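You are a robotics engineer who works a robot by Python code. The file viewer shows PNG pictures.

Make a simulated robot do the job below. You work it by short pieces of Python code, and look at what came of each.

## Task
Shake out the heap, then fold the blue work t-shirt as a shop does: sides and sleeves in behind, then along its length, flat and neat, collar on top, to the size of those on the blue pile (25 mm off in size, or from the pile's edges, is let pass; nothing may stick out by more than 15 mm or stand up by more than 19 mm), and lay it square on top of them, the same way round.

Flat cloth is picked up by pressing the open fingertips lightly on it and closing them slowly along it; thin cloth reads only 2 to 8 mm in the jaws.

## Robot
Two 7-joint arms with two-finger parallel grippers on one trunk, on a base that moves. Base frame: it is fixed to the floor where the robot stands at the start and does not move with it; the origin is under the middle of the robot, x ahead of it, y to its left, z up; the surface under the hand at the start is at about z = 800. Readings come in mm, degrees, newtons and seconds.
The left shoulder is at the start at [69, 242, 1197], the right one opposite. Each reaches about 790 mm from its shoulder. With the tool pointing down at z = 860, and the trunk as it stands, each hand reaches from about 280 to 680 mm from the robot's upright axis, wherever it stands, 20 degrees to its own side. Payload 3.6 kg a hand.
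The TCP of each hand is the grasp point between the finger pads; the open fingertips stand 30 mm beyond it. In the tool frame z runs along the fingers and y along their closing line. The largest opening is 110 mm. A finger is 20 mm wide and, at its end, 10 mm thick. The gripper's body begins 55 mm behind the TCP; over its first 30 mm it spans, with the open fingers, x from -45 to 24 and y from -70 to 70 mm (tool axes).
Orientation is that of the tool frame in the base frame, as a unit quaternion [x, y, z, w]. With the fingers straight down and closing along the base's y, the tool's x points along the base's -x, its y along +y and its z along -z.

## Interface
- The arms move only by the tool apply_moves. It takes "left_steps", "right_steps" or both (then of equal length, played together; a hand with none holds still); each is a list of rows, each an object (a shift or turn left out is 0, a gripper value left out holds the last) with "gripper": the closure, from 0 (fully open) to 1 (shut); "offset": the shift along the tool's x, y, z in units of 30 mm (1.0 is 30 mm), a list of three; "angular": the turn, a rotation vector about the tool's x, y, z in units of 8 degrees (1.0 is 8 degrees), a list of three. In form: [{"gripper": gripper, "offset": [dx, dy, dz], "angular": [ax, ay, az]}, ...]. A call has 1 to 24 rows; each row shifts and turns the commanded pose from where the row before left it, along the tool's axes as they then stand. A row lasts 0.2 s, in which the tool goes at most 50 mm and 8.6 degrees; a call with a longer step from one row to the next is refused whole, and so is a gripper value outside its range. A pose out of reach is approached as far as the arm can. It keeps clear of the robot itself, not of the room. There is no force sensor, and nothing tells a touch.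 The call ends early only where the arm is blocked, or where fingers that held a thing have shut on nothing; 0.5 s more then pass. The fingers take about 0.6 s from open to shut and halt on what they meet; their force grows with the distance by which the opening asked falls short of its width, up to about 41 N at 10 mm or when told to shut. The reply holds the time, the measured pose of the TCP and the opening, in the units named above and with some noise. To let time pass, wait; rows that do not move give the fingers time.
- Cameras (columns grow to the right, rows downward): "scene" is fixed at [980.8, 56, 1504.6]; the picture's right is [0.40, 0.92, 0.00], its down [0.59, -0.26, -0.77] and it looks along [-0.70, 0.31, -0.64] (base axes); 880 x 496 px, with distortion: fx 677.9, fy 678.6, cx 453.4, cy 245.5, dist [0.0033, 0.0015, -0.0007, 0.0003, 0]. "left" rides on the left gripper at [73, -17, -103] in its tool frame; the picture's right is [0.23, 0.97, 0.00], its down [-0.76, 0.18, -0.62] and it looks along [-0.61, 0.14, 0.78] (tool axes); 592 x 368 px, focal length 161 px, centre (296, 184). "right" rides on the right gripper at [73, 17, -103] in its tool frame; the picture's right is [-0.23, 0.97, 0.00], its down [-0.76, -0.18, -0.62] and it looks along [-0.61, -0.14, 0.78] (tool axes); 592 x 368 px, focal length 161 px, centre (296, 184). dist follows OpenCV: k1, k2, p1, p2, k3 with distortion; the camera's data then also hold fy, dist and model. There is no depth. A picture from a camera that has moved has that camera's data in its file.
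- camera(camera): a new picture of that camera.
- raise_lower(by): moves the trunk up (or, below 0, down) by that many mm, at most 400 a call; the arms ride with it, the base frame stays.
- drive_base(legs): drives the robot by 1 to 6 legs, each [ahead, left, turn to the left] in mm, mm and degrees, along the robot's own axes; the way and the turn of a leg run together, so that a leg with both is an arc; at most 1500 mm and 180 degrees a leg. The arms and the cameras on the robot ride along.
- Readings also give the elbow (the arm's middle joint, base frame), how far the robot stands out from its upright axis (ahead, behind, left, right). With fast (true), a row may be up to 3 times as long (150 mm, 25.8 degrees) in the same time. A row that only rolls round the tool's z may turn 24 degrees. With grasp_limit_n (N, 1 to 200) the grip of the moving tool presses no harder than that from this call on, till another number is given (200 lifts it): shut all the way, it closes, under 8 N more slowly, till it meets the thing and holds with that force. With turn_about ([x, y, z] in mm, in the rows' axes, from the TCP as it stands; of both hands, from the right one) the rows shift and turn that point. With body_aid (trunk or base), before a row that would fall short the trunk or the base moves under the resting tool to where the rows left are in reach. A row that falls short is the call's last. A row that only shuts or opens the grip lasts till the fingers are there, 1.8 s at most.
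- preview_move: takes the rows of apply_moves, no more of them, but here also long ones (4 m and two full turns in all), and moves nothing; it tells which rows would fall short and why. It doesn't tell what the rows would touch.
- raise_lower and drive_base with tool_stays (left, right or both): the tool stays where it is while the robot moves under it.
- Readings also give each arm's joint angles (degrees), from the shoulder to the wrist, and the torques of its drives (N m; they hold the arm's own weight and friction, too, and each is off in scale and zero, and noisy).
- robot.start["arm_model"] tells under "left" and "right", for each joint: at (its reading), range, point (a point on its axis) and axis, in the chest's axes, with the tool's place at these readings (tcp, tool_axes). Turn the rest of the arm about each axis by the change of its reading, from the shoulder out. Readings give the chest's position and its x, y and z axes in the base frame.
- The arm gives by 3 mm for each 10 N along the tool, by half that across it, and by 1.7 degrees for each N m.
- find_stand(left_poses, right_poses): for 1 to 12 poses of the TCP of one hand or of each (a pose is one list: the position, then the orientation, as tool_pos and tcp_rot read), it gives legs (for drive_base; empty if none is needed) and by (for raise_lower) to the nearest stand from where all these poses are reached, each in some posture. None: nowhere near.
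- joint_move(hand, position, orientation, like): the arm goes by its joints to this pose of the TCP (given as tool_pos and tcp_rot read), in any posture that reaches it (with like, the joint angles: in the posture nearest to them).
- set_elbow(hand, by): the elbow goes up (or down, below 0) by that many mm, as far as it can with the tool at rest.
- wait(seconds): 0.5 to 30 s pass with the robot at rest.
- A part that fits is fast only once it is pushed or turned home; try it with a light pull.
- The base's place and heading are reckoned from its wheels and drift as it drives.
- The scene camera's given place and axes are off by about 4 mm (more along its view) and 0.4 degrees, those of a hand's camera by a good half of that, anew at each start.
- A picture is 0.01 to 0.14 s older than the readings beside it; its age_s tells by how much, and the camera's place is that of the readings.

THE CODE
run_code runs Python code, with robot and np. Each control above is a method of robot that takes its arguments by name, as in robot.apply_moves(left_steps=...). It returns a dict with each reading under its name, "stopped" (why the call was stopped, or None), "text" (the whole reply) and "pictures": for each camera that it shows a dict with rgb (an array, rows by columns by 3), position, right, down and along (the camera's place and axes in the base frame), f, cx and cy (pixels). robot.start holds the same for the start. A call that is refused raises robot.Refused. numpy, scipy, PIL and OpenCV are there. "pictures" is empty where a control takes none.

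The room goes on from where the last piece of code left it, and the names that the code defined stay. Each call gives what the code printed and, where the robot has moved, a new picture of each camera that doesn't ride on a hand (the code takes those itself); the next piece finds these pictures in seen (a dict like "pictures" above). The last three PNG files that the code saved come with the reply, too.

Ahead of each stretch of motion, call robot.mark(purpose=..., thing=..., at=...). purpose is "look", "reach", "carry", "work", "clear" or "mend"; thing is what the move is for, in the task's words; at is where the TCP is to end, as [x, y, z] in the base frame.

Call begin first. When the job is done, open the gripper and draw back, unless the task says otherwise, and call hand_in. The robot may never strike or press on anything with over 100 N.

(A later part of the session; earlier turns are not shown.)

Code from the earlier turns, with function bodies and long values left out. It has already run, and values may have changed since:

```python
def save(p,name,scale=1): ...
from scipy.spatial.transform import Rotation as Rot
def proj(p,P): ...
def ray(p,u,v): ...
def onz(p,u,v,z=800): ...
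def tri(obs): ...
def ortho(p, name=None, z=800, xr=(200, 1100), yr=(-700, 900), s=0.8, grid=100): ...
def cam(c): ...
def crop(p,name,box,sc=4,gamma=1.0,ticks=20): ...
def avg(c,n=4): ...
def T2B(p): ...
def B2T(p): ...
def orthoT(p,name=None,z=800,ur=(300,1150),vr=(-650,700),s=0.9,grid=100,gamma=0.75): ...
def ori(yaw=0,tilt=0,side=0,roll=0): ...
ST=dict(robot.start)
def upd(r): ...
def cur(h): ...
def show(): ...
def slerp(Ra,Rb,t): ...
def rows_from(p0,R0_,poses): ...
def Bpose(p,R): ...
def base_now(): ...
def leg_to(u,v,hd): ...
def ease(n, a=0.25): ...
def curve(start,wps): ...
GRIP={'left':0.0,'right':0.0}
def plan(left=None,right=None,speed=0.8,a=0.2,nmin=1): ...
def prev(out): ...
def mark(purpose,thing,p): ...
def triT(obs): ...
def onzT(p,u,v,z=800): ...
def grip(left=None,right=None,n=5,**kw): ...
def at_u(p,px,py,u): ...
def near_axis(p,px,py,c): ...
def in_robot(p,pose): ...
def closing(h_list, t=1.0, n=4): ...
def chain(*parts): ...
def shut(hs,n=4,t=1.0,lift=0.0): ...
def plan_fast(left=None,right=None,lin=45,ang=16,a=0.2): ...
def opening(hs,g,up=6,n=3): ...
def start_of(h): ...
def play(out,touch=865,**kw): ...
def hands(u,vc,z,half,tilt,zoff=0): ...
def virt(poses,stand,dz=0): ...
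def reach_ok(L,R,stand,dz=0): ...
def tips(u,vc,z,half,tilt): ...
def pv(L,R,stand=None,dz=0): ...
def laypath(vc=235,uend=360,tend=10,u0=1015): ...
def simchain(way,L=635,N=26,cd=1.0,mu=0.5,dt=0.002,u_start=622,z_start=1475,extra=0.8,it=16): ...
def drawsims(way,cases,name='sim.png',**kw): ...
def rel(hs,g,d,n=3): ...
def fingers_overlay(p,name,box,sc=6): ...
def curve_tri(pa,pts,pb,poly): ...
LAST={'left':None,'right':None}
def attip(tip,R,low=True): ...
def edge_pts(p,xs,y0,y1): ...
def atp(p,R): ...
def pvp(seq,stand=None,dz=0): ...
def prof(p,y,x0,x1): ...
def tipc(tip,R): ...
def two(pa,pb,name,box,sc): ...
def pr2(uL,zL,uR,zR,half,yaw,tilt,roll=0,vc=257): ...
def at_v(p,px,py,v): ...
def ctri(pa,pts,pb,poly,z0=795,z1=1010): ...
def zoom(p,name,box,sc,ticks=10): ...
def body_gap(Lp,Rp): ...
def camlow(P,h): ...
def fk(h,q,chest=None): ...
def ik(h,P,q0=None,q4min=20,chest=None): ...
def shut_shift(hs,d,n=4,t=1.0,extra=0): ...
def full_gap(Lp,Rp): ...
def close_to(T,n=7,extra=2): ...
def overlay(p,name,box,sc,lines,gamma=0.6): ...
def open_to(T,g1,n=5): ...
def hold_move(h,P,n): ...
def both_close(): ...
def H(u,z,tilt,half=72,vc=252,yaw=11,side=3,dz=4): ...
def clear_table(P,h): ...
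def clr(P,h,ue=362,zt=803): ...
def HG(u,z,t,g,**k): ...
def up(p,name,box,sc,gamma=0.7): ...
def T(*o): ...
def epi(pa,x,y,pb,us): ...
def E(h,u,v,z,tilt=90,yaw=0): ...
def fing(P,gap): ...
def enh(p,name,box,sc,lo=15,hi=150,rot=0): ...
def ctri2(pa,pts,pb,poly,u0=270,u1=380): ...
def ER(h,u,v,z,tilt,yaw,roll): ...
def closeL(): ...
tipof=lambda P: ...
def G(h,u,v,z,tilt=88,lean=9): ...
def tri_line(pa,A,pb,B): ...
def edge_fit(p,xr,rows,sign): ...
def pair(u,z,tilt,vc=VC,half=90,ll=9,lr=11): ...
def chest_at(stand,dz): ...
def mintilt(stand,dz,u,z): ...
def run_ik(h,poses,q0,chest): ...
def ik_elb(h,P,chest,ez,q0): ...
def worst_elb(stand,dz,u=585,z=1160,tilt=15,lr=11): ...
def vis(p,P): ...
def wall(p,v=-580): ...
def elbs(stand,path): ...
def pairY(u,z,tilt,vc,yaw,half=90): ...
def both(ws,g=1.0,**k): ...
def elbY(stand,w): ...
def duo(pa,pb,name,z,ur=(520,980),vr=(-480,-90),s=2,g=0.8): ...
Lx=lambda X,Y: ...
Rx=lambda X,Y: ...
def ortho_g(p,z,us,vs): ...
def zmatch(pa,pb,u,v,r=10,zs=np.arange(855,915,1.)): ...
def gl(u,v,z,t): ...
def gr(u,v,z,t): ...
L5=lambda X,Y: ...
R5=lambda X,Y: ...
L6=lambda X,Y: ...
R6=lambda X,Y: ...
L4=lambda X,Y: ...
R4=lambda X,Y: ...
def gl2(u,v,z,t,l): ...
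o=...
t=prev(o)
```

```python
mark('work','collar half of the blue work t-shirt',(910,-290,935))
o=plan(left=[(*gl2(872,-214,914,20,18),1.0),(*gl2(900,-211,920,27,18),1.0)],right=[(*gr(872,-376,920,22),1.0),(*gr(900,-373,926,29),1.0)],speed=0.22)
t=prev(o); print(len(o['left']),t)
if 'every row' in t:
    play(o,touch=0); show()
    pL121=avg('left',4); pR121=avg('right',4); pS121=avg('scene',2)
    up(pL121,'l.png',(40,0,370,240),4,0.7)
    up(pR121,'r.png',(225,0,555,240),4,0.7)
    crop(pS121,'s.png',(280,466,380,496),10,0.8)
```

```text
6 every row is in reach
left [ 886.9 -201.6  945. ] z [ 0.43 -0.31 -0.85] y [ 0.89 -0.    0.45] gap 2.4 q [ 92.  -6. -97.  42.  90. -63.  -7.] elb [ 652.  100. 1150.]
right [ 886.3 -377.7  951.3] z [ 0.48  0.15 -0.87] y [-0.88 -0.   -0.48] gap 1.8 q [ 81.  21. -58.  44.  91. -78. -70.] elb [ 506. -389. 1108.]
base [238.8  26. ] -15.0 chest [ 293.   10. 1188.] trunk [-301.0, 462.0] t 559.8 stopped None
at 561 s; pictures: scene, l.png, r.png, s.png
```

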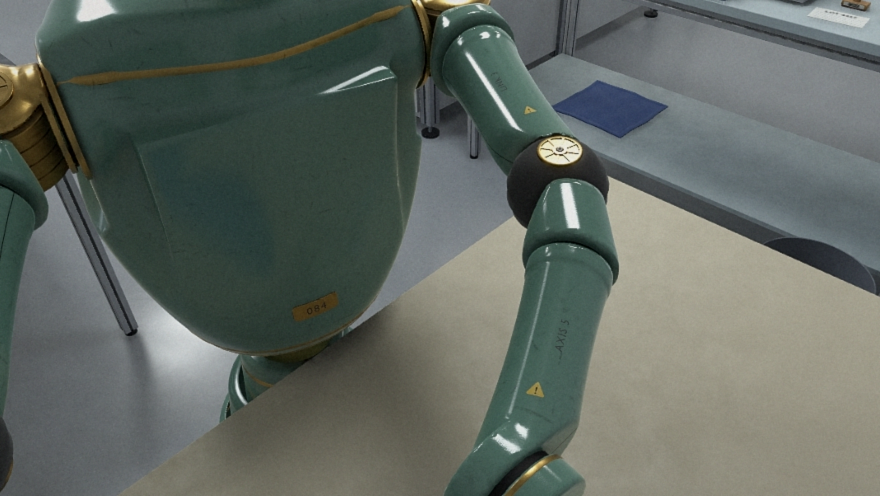

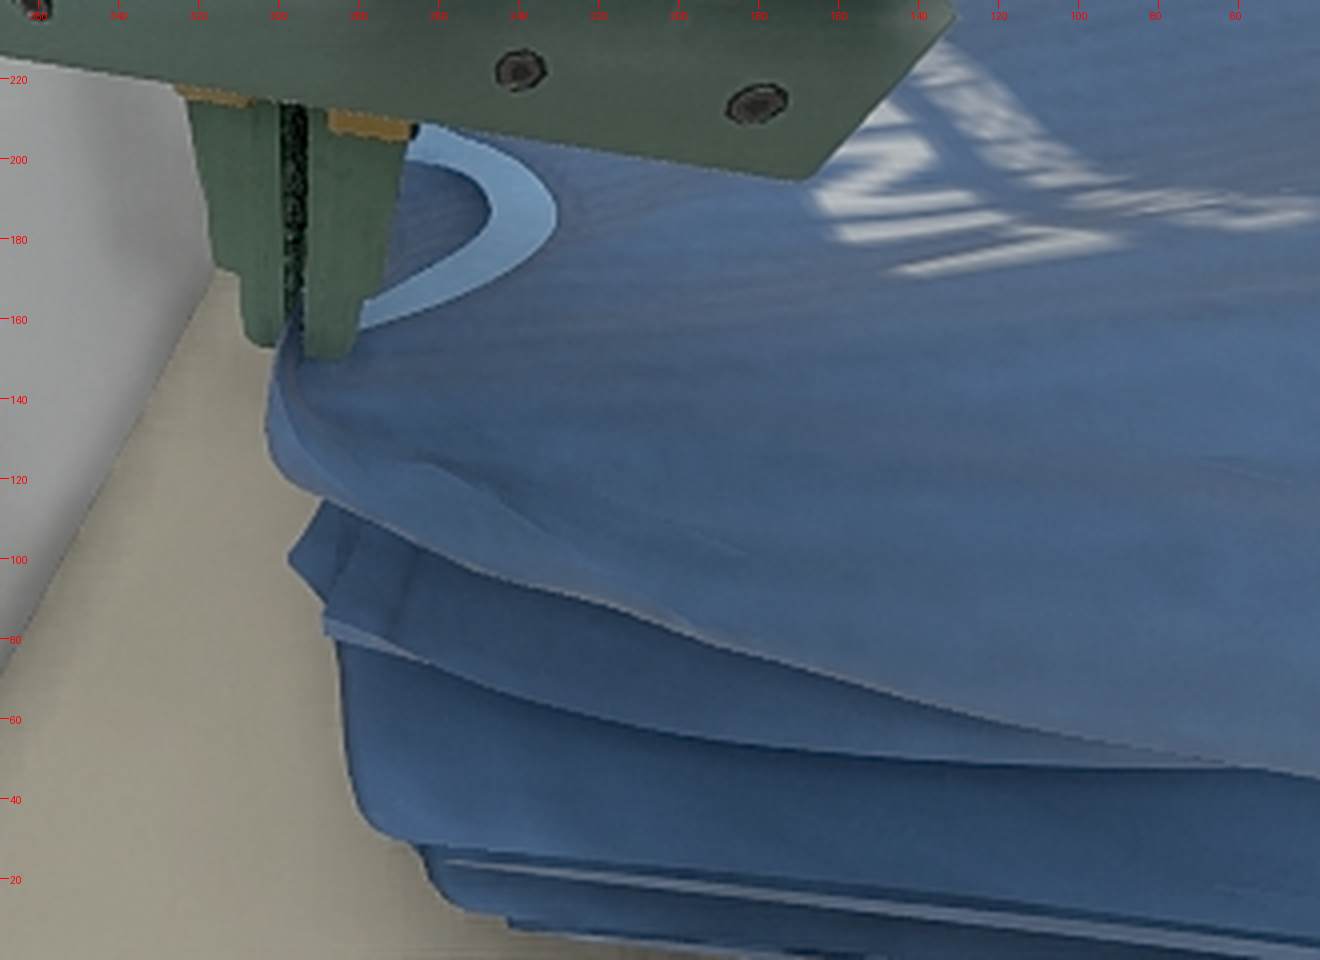

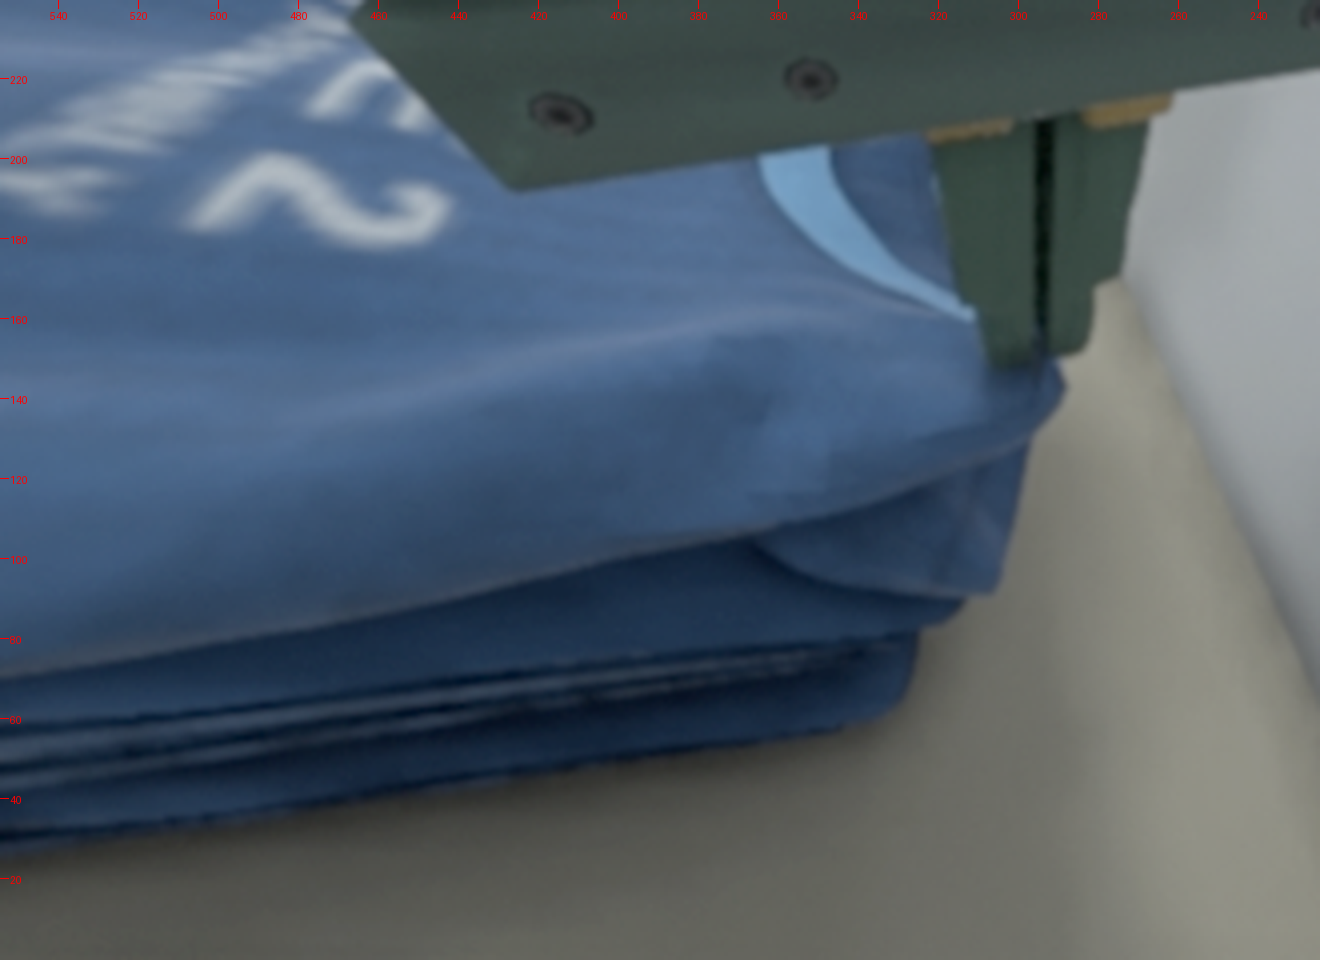

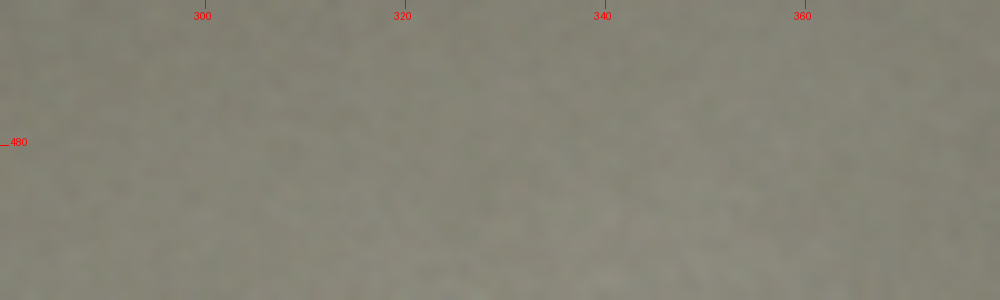

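```python
L_=lambda X,Y:(pL121,370-X/4-.5,240-Y/4-.5); R_=lambda X,Y:(pR121,555-X/4-.5,240-Y/4-.5)
print('hem L',onzT(*L_(325,628),870).round(),'hem R',onzT(*R_(997,594),876).round(),'tab',onzT(*R_(1067,385),880).round())
print('L corner',[onzT(*L_(1125,241),z).round() for z in(885,895)],'L top',[onzT(*L_(892,272),z).round() for z in(890,900)])
print('2 bottom right',[onzT(*R_(190,228),z).round() for z in(890,900)], 'was',onzT(*R5(495,540),895).round())
print('hem L rim',[onzT(*L_(*xy),862).round() for xy in((470,680),(700,738),(1000,765),(1250,768))])
for end in (920,926):
    Ls=[gl2(end-8,-210,912,32,17),gl2(end,-209,884,38,16),gl2(end+16,-209,896,44,16)]; Rs=[gr(end-8,-372,918,33),gr(end,-371,890,39),gr(end+14,-371,902,45)]
    print(end,pv(Ls,Rs))
```

```text
hem L [ 903. -170.  870.] hem R [ 906. -413.  876.] tab [ 942. -354.  880.]
L corner [array([ 738., -238.,  885.]), array([ 746., -226.,  895.])] L top [array([ 777., -233.,  890.]), array([ 782., -222.,  900.])]
2 bottom right [array([ 746., -346.,  890.]), array([ 752., -354.,  900.])] was [ 718. -356.  895.]
hem L rim [array([ 874., -164.,  862.]), array([ 835., -158.,  862.]), array([ 797., -157.,  862.]), array([ 771., -159.,  862.])]
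920 every row is in reach
926 every row is in reach
at 561 s; pictures: scene
```

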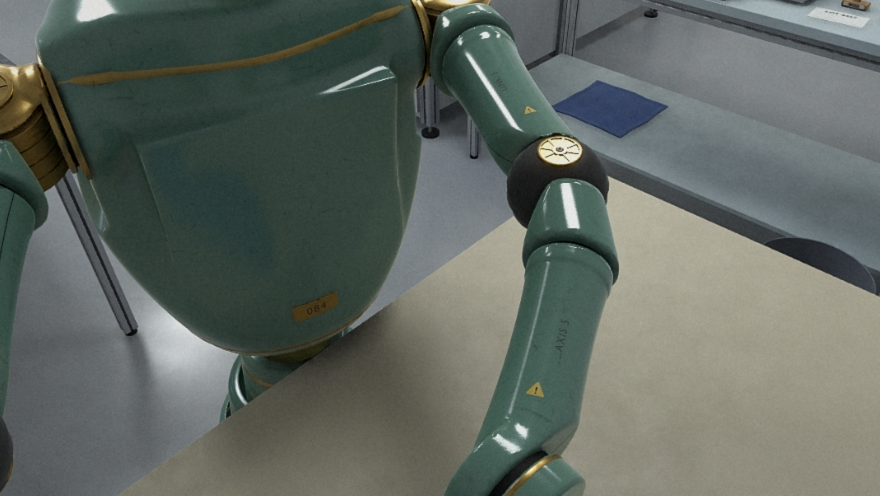

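```python
o=plan(left=[(*gl2(928,-210,914,36,17),1.0),(*gl2(934,-209,890,42,16),1.0)],right=[(*gr(929,-372,920,38),1.0),(*gr(935,-371,896,43),1.0)],speed=0.22)
t=prev(o); print(len(o['left']),t)
print(pv([gl2(934,-209,890,42,16),gl2(946,-209,902,46,16)],[gr(935,-371,896,43),gr(946,-371,907,47)]))
if 'every row' in t:
    play(o,touch=0); show()
    pL122=avg('left',4); pR122=avg('right',4)
    up(pL122,'l.png',(20,0,350,240),4,0.7)
    up(pR122,'r.png',(245,0,575,240),4,0.7)
```

```text
9 every row is in reach
every row is in reach
left [ 914.6 -200.5  911.5] z [ 0.65 -0.27 -0.71] y [0.74 0.   0.67] gap 2.8 q [  89.  -10. -106.   38.   69.  -52.    3.] elb [ 640.   85. 1127.]
right [ 915.4 -375.8  918.3] z [ 0.67  0.15 -0.72] y [-0.73  0.   -0.68] gap 1.8 q [ 75.  21. -58.  42.  84. -53. -83.] elb [ 499. -385. 1080.]
base [238.8  26. ] -15.0 chest [ 293.   10. 1188.] trunk [-301.0, 462.0] t 563.2 stopped None
at 565 s; pictures: scene, l.png, r.png
```

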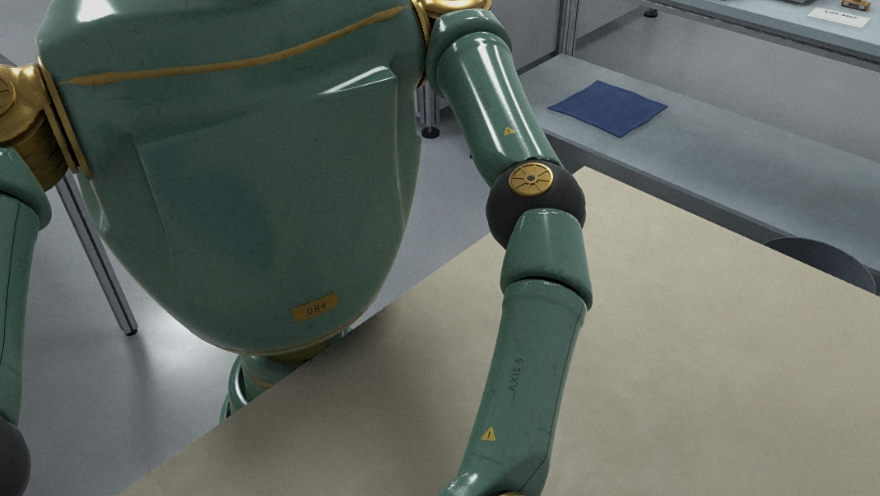

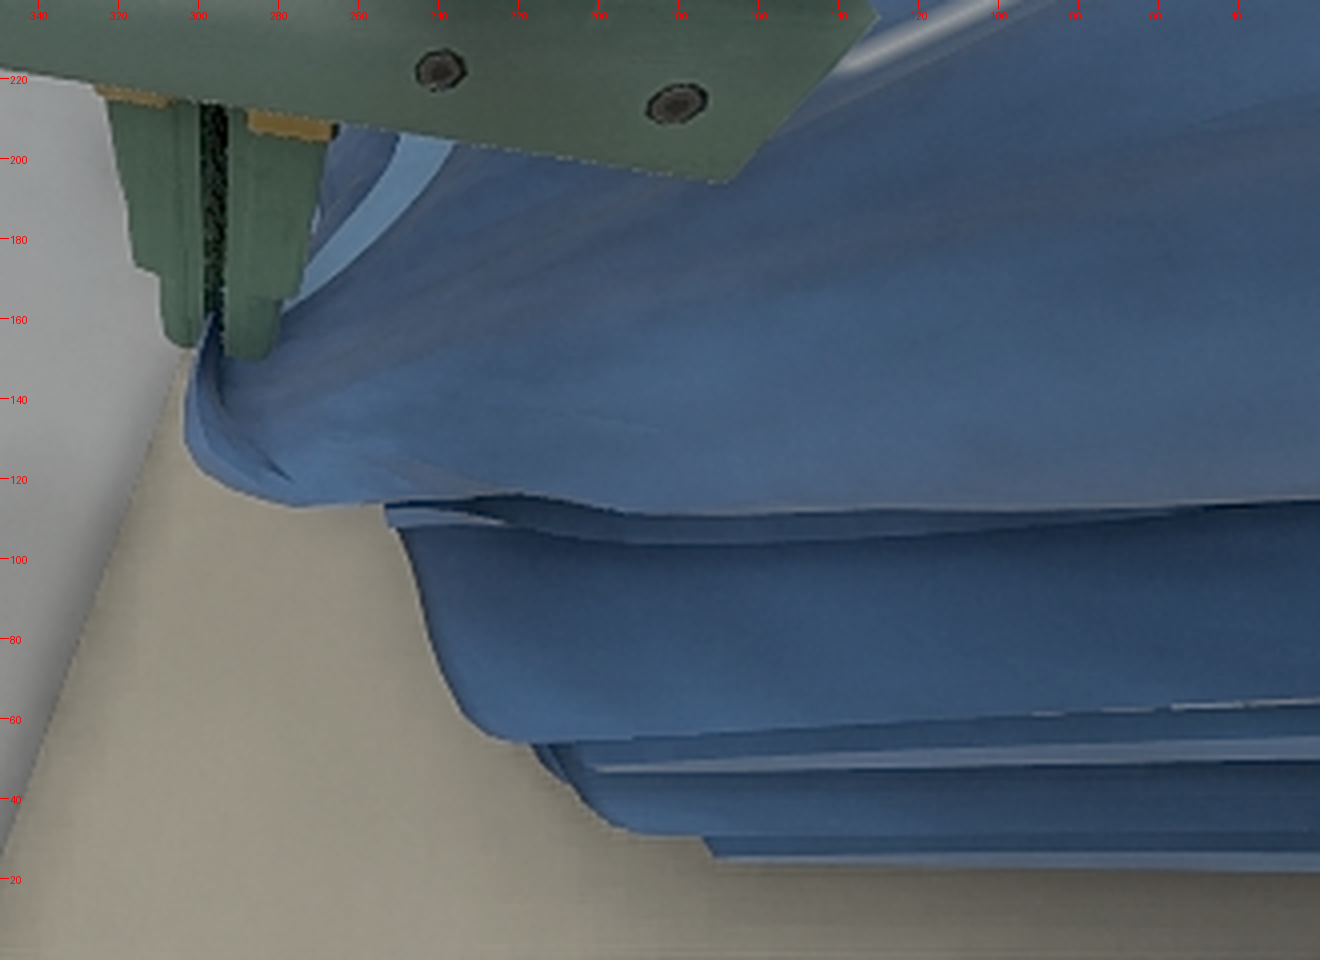

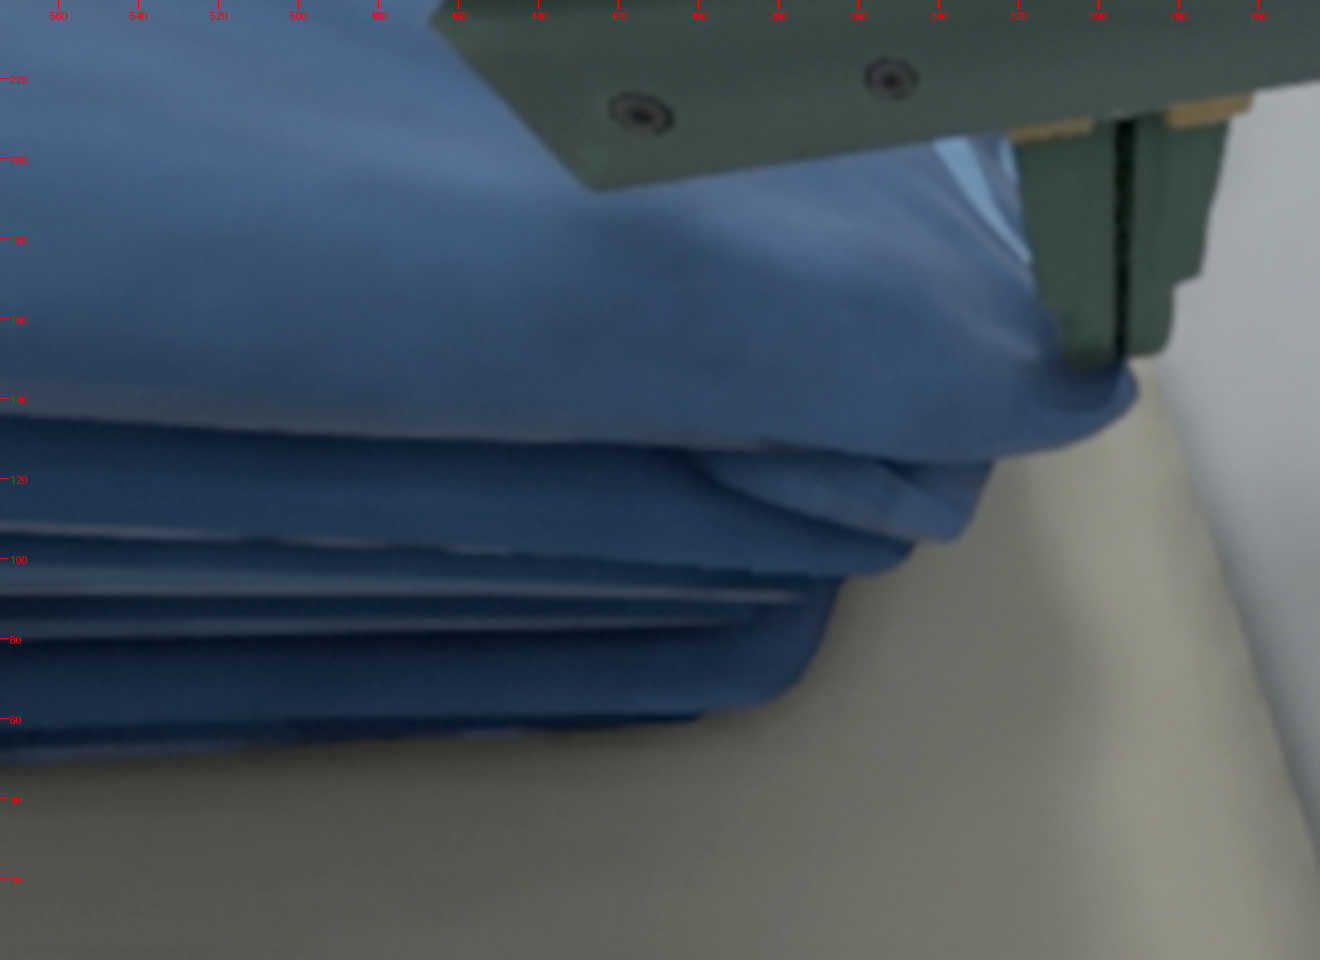

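```python
mark('clear','collar half of the blue work t-shirt',(825,-284,1062))
GRIP['left']=GRIP['right']=0.96
V=pairY(838,1035,22,-284,2)
o=chain(lambda:open_to({'left':gl2(946,-209,902,46,16),'right':gr(946,-371,907,47)},0.72,n=4),
        lambda:plan(left=[(*gl2(940,-207,940,42,15),0.68),(*V[0],0.45)],right=[(*gr(940,-372,944,43),0.68),(*V[1],0.45)],speed=0.65))
t=prev(o); print(len(o['left']),t)
if 'every row' in t:
    play(o); show()
    pL123=avg('left',5); pR123=avg('right',5)
    up(pL123,'l.png',(0,0,420,240),3.5,0.8)
    up(pR123,'r.png',(172,0,592,240),3.5,0.8)
    duo(pL123,pR123,'o.png',880,ur=(540,1000))
else: GRIP['left']=GRIP['right']=1.0
```

```text
10 every row is in reach
left [ 824.4 -189.8 1062.3] z [ 0.38 -0.15 -0.92] y [0.93 0.03 0.38] gap 60.5 q [108.  -4. -96.  58. 109. -91.  16.] elb [ 654.  111. 1234.]
right [ 830.4 -380.6 1061.9] z [ 0.36  0.2  -0.91] y [-0.92 -0.04 -0.38] gap 60.9 q [  90.   31.  -60.   60.  110. -102.  -53.] elb [ 482. -435. 1157.]
base [238.8  26. ] -15.0 chest [ 293.   10. 1188.] trunk [-301.0, 462.0] t 568.1 stopped None
at 568 s; pictures: scene, l.png, r.png, o.png
```

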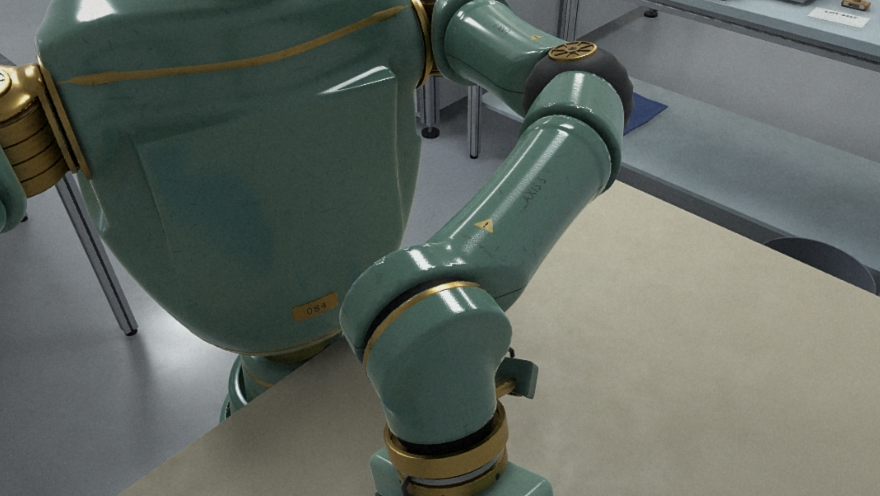

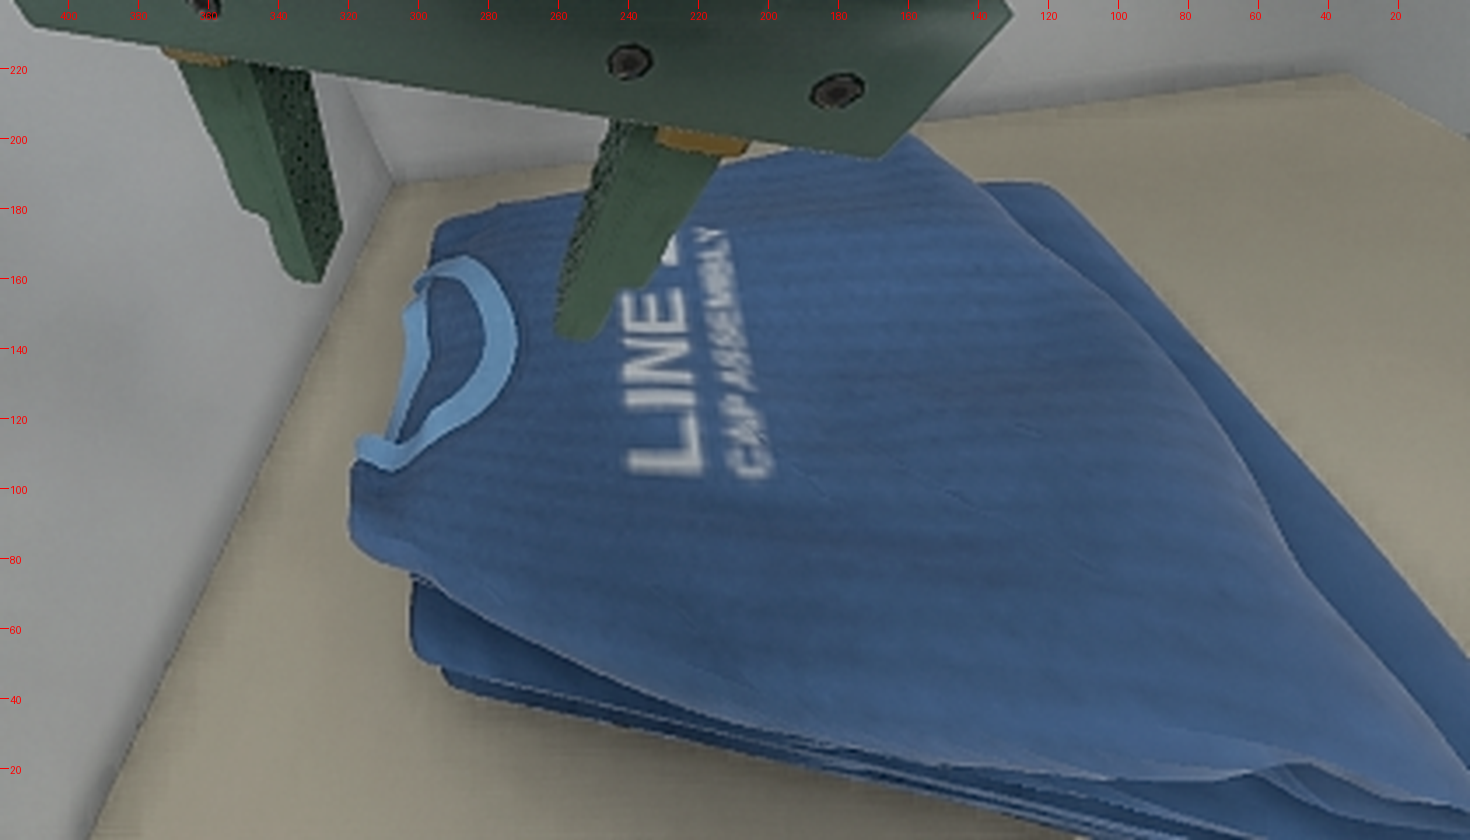

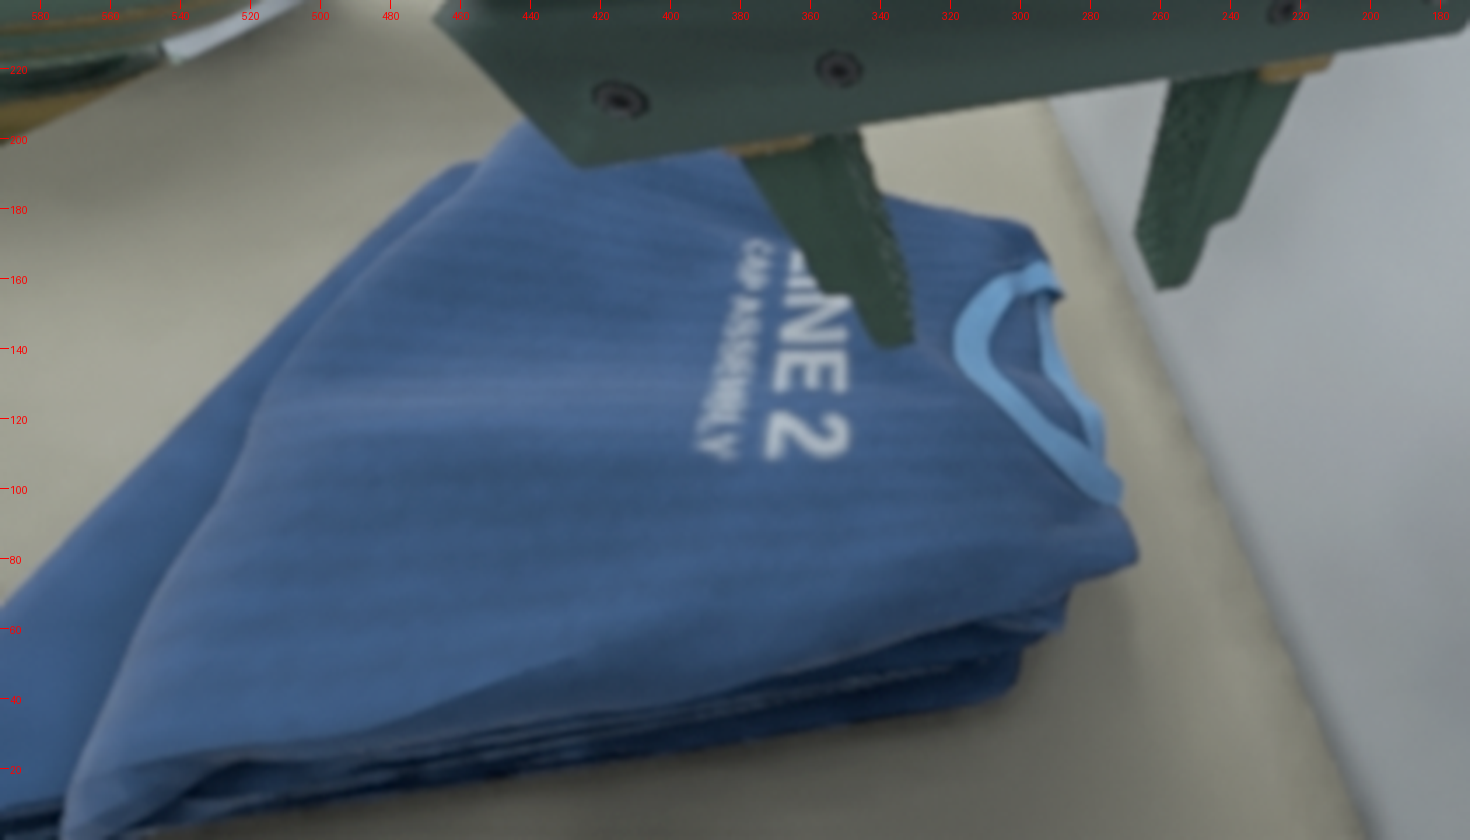

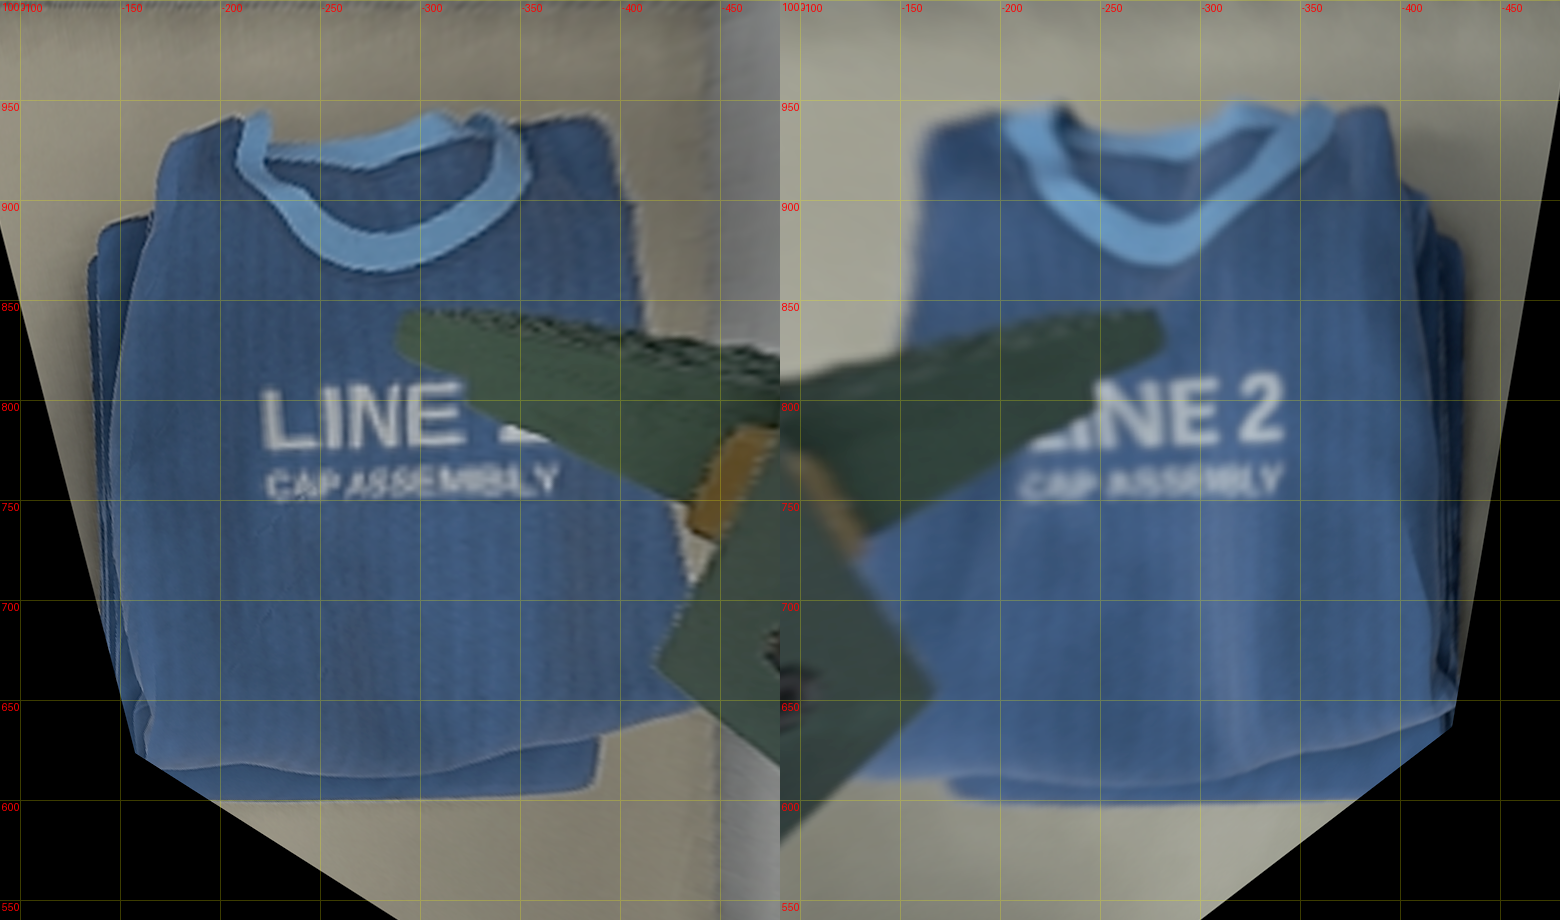

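```python
up(pL123,'l.png',(255,60,335,190),9,0.75)
up(pR123,'r.png',(255,55,335,190),9,0.75)
L_=lambda X,Y:(pL123,420-X/3.5-.5,240-Y/3.5-.5); R_=lambda X,Y:(pR123,592-X/3.5-.5,240-Y/3.5-.5)
for nm,a,b in [('L neck base',(354,462),(1048,262)),('L neck pt',(358,436),(1064,295)),('L shoulder',(352,540),(1028,225)),('R shoulder',(436,226),(1139,558)),('R neck base',(428,266),(1119,505)),('front neck',(518,338),(953,345)),('pile near R',(1050,187),(0,0))][:-1]:
    print(nm,T(L_(*a),R_(*b)))
for u in(792,760):
    print(u,[(v,)+zmatch(pL123,pR123,u,v,12) for v in range(-228,-346,-18)])
print('pile near edge',[onzT(*L_(*xy),852).round() for xy in((1050,187),(1250,410),(1460,650))],[onzT(*R_(*xy),852).round() for xy in((450,168),(250,362),(10,603))])
for z in(875,885): print(z,'fold',[onzT(*L_(*xy),z).round() for xy in((915,137),(1040,240),(1150,335),(1250,470),(1305,580),(1465,765))],[onzT(*R_(*xy),z).round() for xy in((520,127),(470,182),(300,340),(235,465),(130,640),(65,810))])
```

```text
L neck base ([938.0, -208.0, 886.0], [0.8, 0.8])
L neck pt ([950.0, -227.0, 874.0], [1.4, 1.4])
L shoulder ([927.0, -173.0, 887.0], [3.1, 3.1])
R shoulder ([946.0, -391.0, 878.0], [1.5, 1.5])
R neck base ([950.0, -362.0, 865.0], [2.4, 2.4])
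front neck ([864.0, -284.0, 888.0], [1.3, 1.3])
792 [(-228, 860.0, 0.62), (-246, 882.0, 0.76), (-264, 890.0, 0.67), (-282, 886.0, 0.69), (-300, 885.0, 0.79), (-318, 892.0, 0.75), (-336, 867.0, 0.76)]
760 [(-228, 889.0, 0.94), (-246, 888.0, 0.98), (-264, 887.0, 0.93), (-282, 884.0, 0.96), (-300, 869.0, 0.96), (-318, 892.0, 0.95), (-336, 898.0, 0.8)]
pile near edge [array([ 589., -413.,  852.]), array([ 584., -281.,  852.]), array([ 582., -207.,  852.])] [array([ 581., -149.,  852.]), array([ 580., -283.,  852.]), array([ 581., -367.,  852.])]
875 fold [array([ 643., -440.,  875.]), array([ 621., -352.,  875.]), array([ 609., -298.,  875.]), array([ 610., -244.,  875.]), array([ 616., -212.,  875.]), array([ 612., -173.,  875.])] [array([ 610., -130.,  875.]), array([ 610., -185.,  875.]), array([ 604., -288.,  875.]), array([ 618., -338.,  875.]), array([ 628., -387.,  875.]), array([ 641., -421.,  875.])]
885 fold [array([ 648., -428.,  885.]), array([ 626., -342.,  885.]), array([ 615., -291.,  885.]), array([ 616., -239.,  885.]), array([ 622., -207.,  885.]), array([ 618., -170.,  885.])] [array([ 617., -143.,  885.]), array([ 617., -196.,  885.]), array([ 611., -295.,  885.]), array([ 624., -343.,  885.]), array([ 634., -390.,  885.]), array([ 647., -423.,  885.])]
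at 568 s; pictures: l.png, r.png
```

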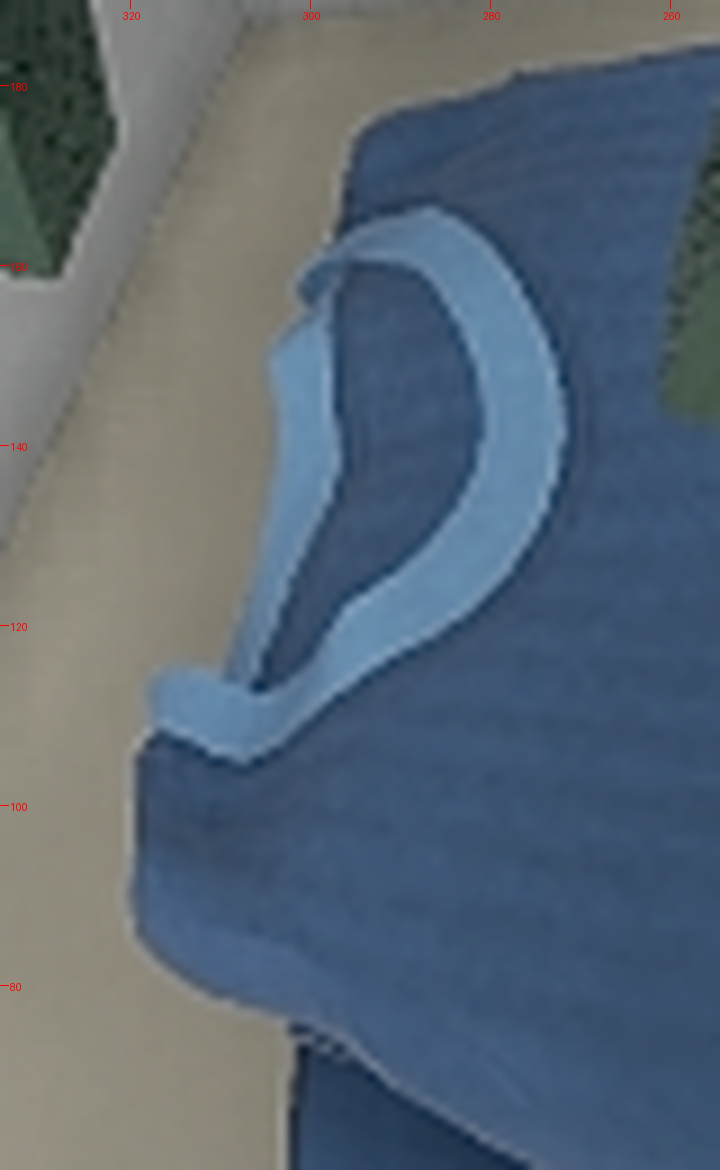

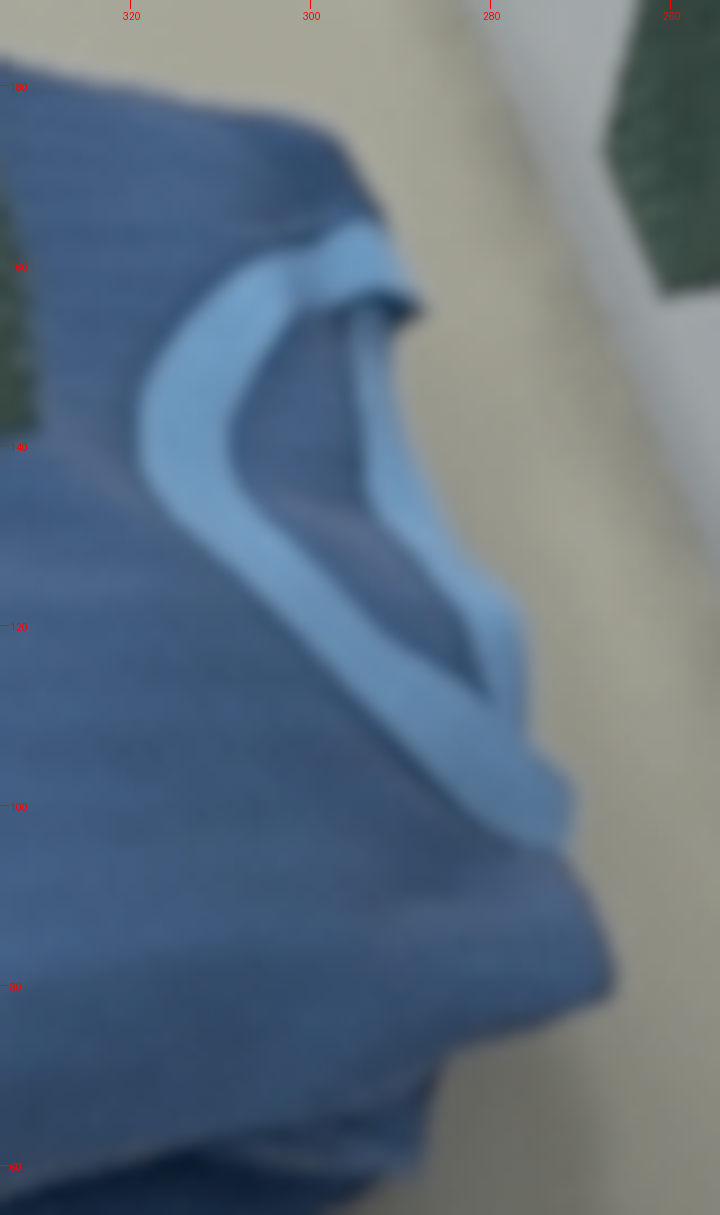

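```python
def sim_elb(h,stand,poses):
    ch=chest_at(stand,0); q=np.array(ST[h+'_joint angles'],float); out=[]; worst=[]
    for P in poses:
        q,e=ik(h,P,q,chest=ch); J=fk(h,q,ch)[2]; out.append((round(e),J[3].round().tolist()))
        worst.append(round(min(ik_elb(h,P,ch,ez,q)[2][3][1] for ez in(950,1020,1090,1160))))
    return out,worst
Lp=[gl(600,-205,980,45),gl(585,-205,897,68),gl(650,-205,885,68),gl(640,-205,868,68),gl(598,-205,875,68),gl(560,-205,890,68)]
Rp=[gr(610,-378,980,45),gr(600,-378,897,68),gr(665,-378,885,68),gr(655,-378,868,68),gr(608,-378,875,68),gr(570,-378,890,68)]
for C_ in [(30,10,-14),(0,20,-15),(-20,10,-15),(20,40,-17)]:
    print(C_,pv(Lp,Rp,C_,0)[:150]); print('  ',*sim_elb('right',C_,Rp))
    b,h=base_now(); A=Rot.from_euler('z',C_[2]-h,degrees=True).as_matrix()
    print('   on arrival: elbow',(A@(B2T(ST['right_elbow'])-[b[0],b[1],0])+[C_[0],C_[1],0]).round(),'hand',(A@(cur('right')[0]-[b[0],b[1],0])+[C_[0],C_[1],0]).round())
```

```text
(30, 10, -14) every row is in reach
   [(0, [187.0, -503.0, 1079.0]), (0, [116.0, -477.0, 987.0]), (0, [179.0, -456.0, 996.0]), (0, [170.0, -454.0, 989.0]), (0, [123.0, -467.0, 979.0]), (0, [87.0, -479.0, 982.0])] [-521, -522, -491, -491, -515, -530]
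   on arrival: elbow [ 281. -447. 1157.] hand [ 629. -386. 1062.]
(0, 20, -15) every row is in reach
   [(0, [179.0, -477.0, 1081.0]), (0, [113.0, -459.0, 993.0]), (0, [178.0, -434.0, 1011.0]), (0, [170.0, -434.0, 1004.0]), (0, [121.0, -448.0, 984.0]), (0, [83.0, -461.0, 981.0])] [-497, -500, -460, -461, -492, -511]
   on arrival: elbow [ 243. -441. 1157.] hand [ 592. -386. 1062.]
(-20, 10, -15) every row is in reach
   [(0, [178.0, -474.0, 1084.0]), (0, [113.0, -459.0, 993.0]), (0, [179.0, -430.0, 1017.0]), (0, [171.0, -430.0, 1009.0]), (0, [120.0, -446.0, 983.0]), (0, [83.0, -459.0, 976.0])] [-493, -499, -452, -453, -489, -512]
   on arrival: elbow [ 223. -451. 1157.] hand [ 572. -396. 1062.]
(20, 40, -17) every row is in reach
   [(0, [177.0, -466.0, 1081.0]), (0, [112.0, -449.0, 998.0]), (0, [177.0, -422.0, 1010.0]), (0, [169.0, -423.0, 1004.0]), (0, [119.0, -436.0, 986.0]), (0, [81.0, -447.0, 983.0])] [-485, -488, -451, -452, -480, -497]
   on arrival: elbow [ 247. -430. 1157.] hand [ 597. -387. 1062.]
at 568 s; pictures: scene
```

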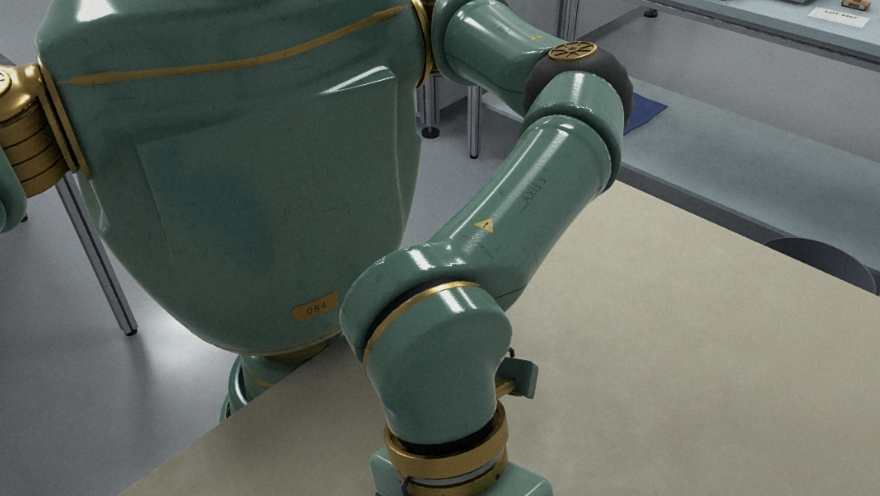

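```python
C_=(5,55,-18)
t=pv(Lp,Rp,C_,0); print(t); print(*sim_elb('right',C_,Rp))
if 'every row' in t:
    mark('reach','fold edge of the blue work t-shirt',(585,-290,1062))
    r=upd(robot.drive_base(legs=[leg_to(*C_)])); LAST['left']=LAST['right']=None
    show()
    pL124=avg('left',5); pR124=avg('right',5)
    up(pL124,'l.png',(220,0,500,220),5,0.8)
    up(pR124,'r.png',(100,0,380,220),5,0.8)
    duo(pL124,pR124,'o.png',856,ur=(520,1000))
```

```text
every row is in reach
[(0, [173.0, -443.0, 1085.0]), (0, [111.0, -433.0, 1006.0]), (0, [178.0, -388.0, 1007.0]), (0, [169.0, -388.0, 999.0]), (0, [118.0, -407.0, 980.0]), (0, [79.0, -419.0, 975.0])] [-462, -466, -421, -421, -457, -477]
left [ 579.2 -188.8 1061.5] z [ 0.37 -0.16 -0.92] y [ 0.93 -0.02  0.37] gap 60.5 q [108.  -4. -96.  58. 109. -91.  16.] elb [ 423.  119. 1234.]
right [ 575.5 -379.5 1060.1] z [ 0.37  0.19 -0.91] y [-0.93  0.01 -0.38] gap 60.9 q [  90.   31.  -60.   60.  110. -102.  -53.] elb [ 224. -418. 1157.]
base [ 1.  53.8] -18.0 chest [  58.   36. 1188.] trunk [-301.0, 462.0] t 569.9 stopped None
at 570 s; pictures: scene, l.png, r.png, o.png
```

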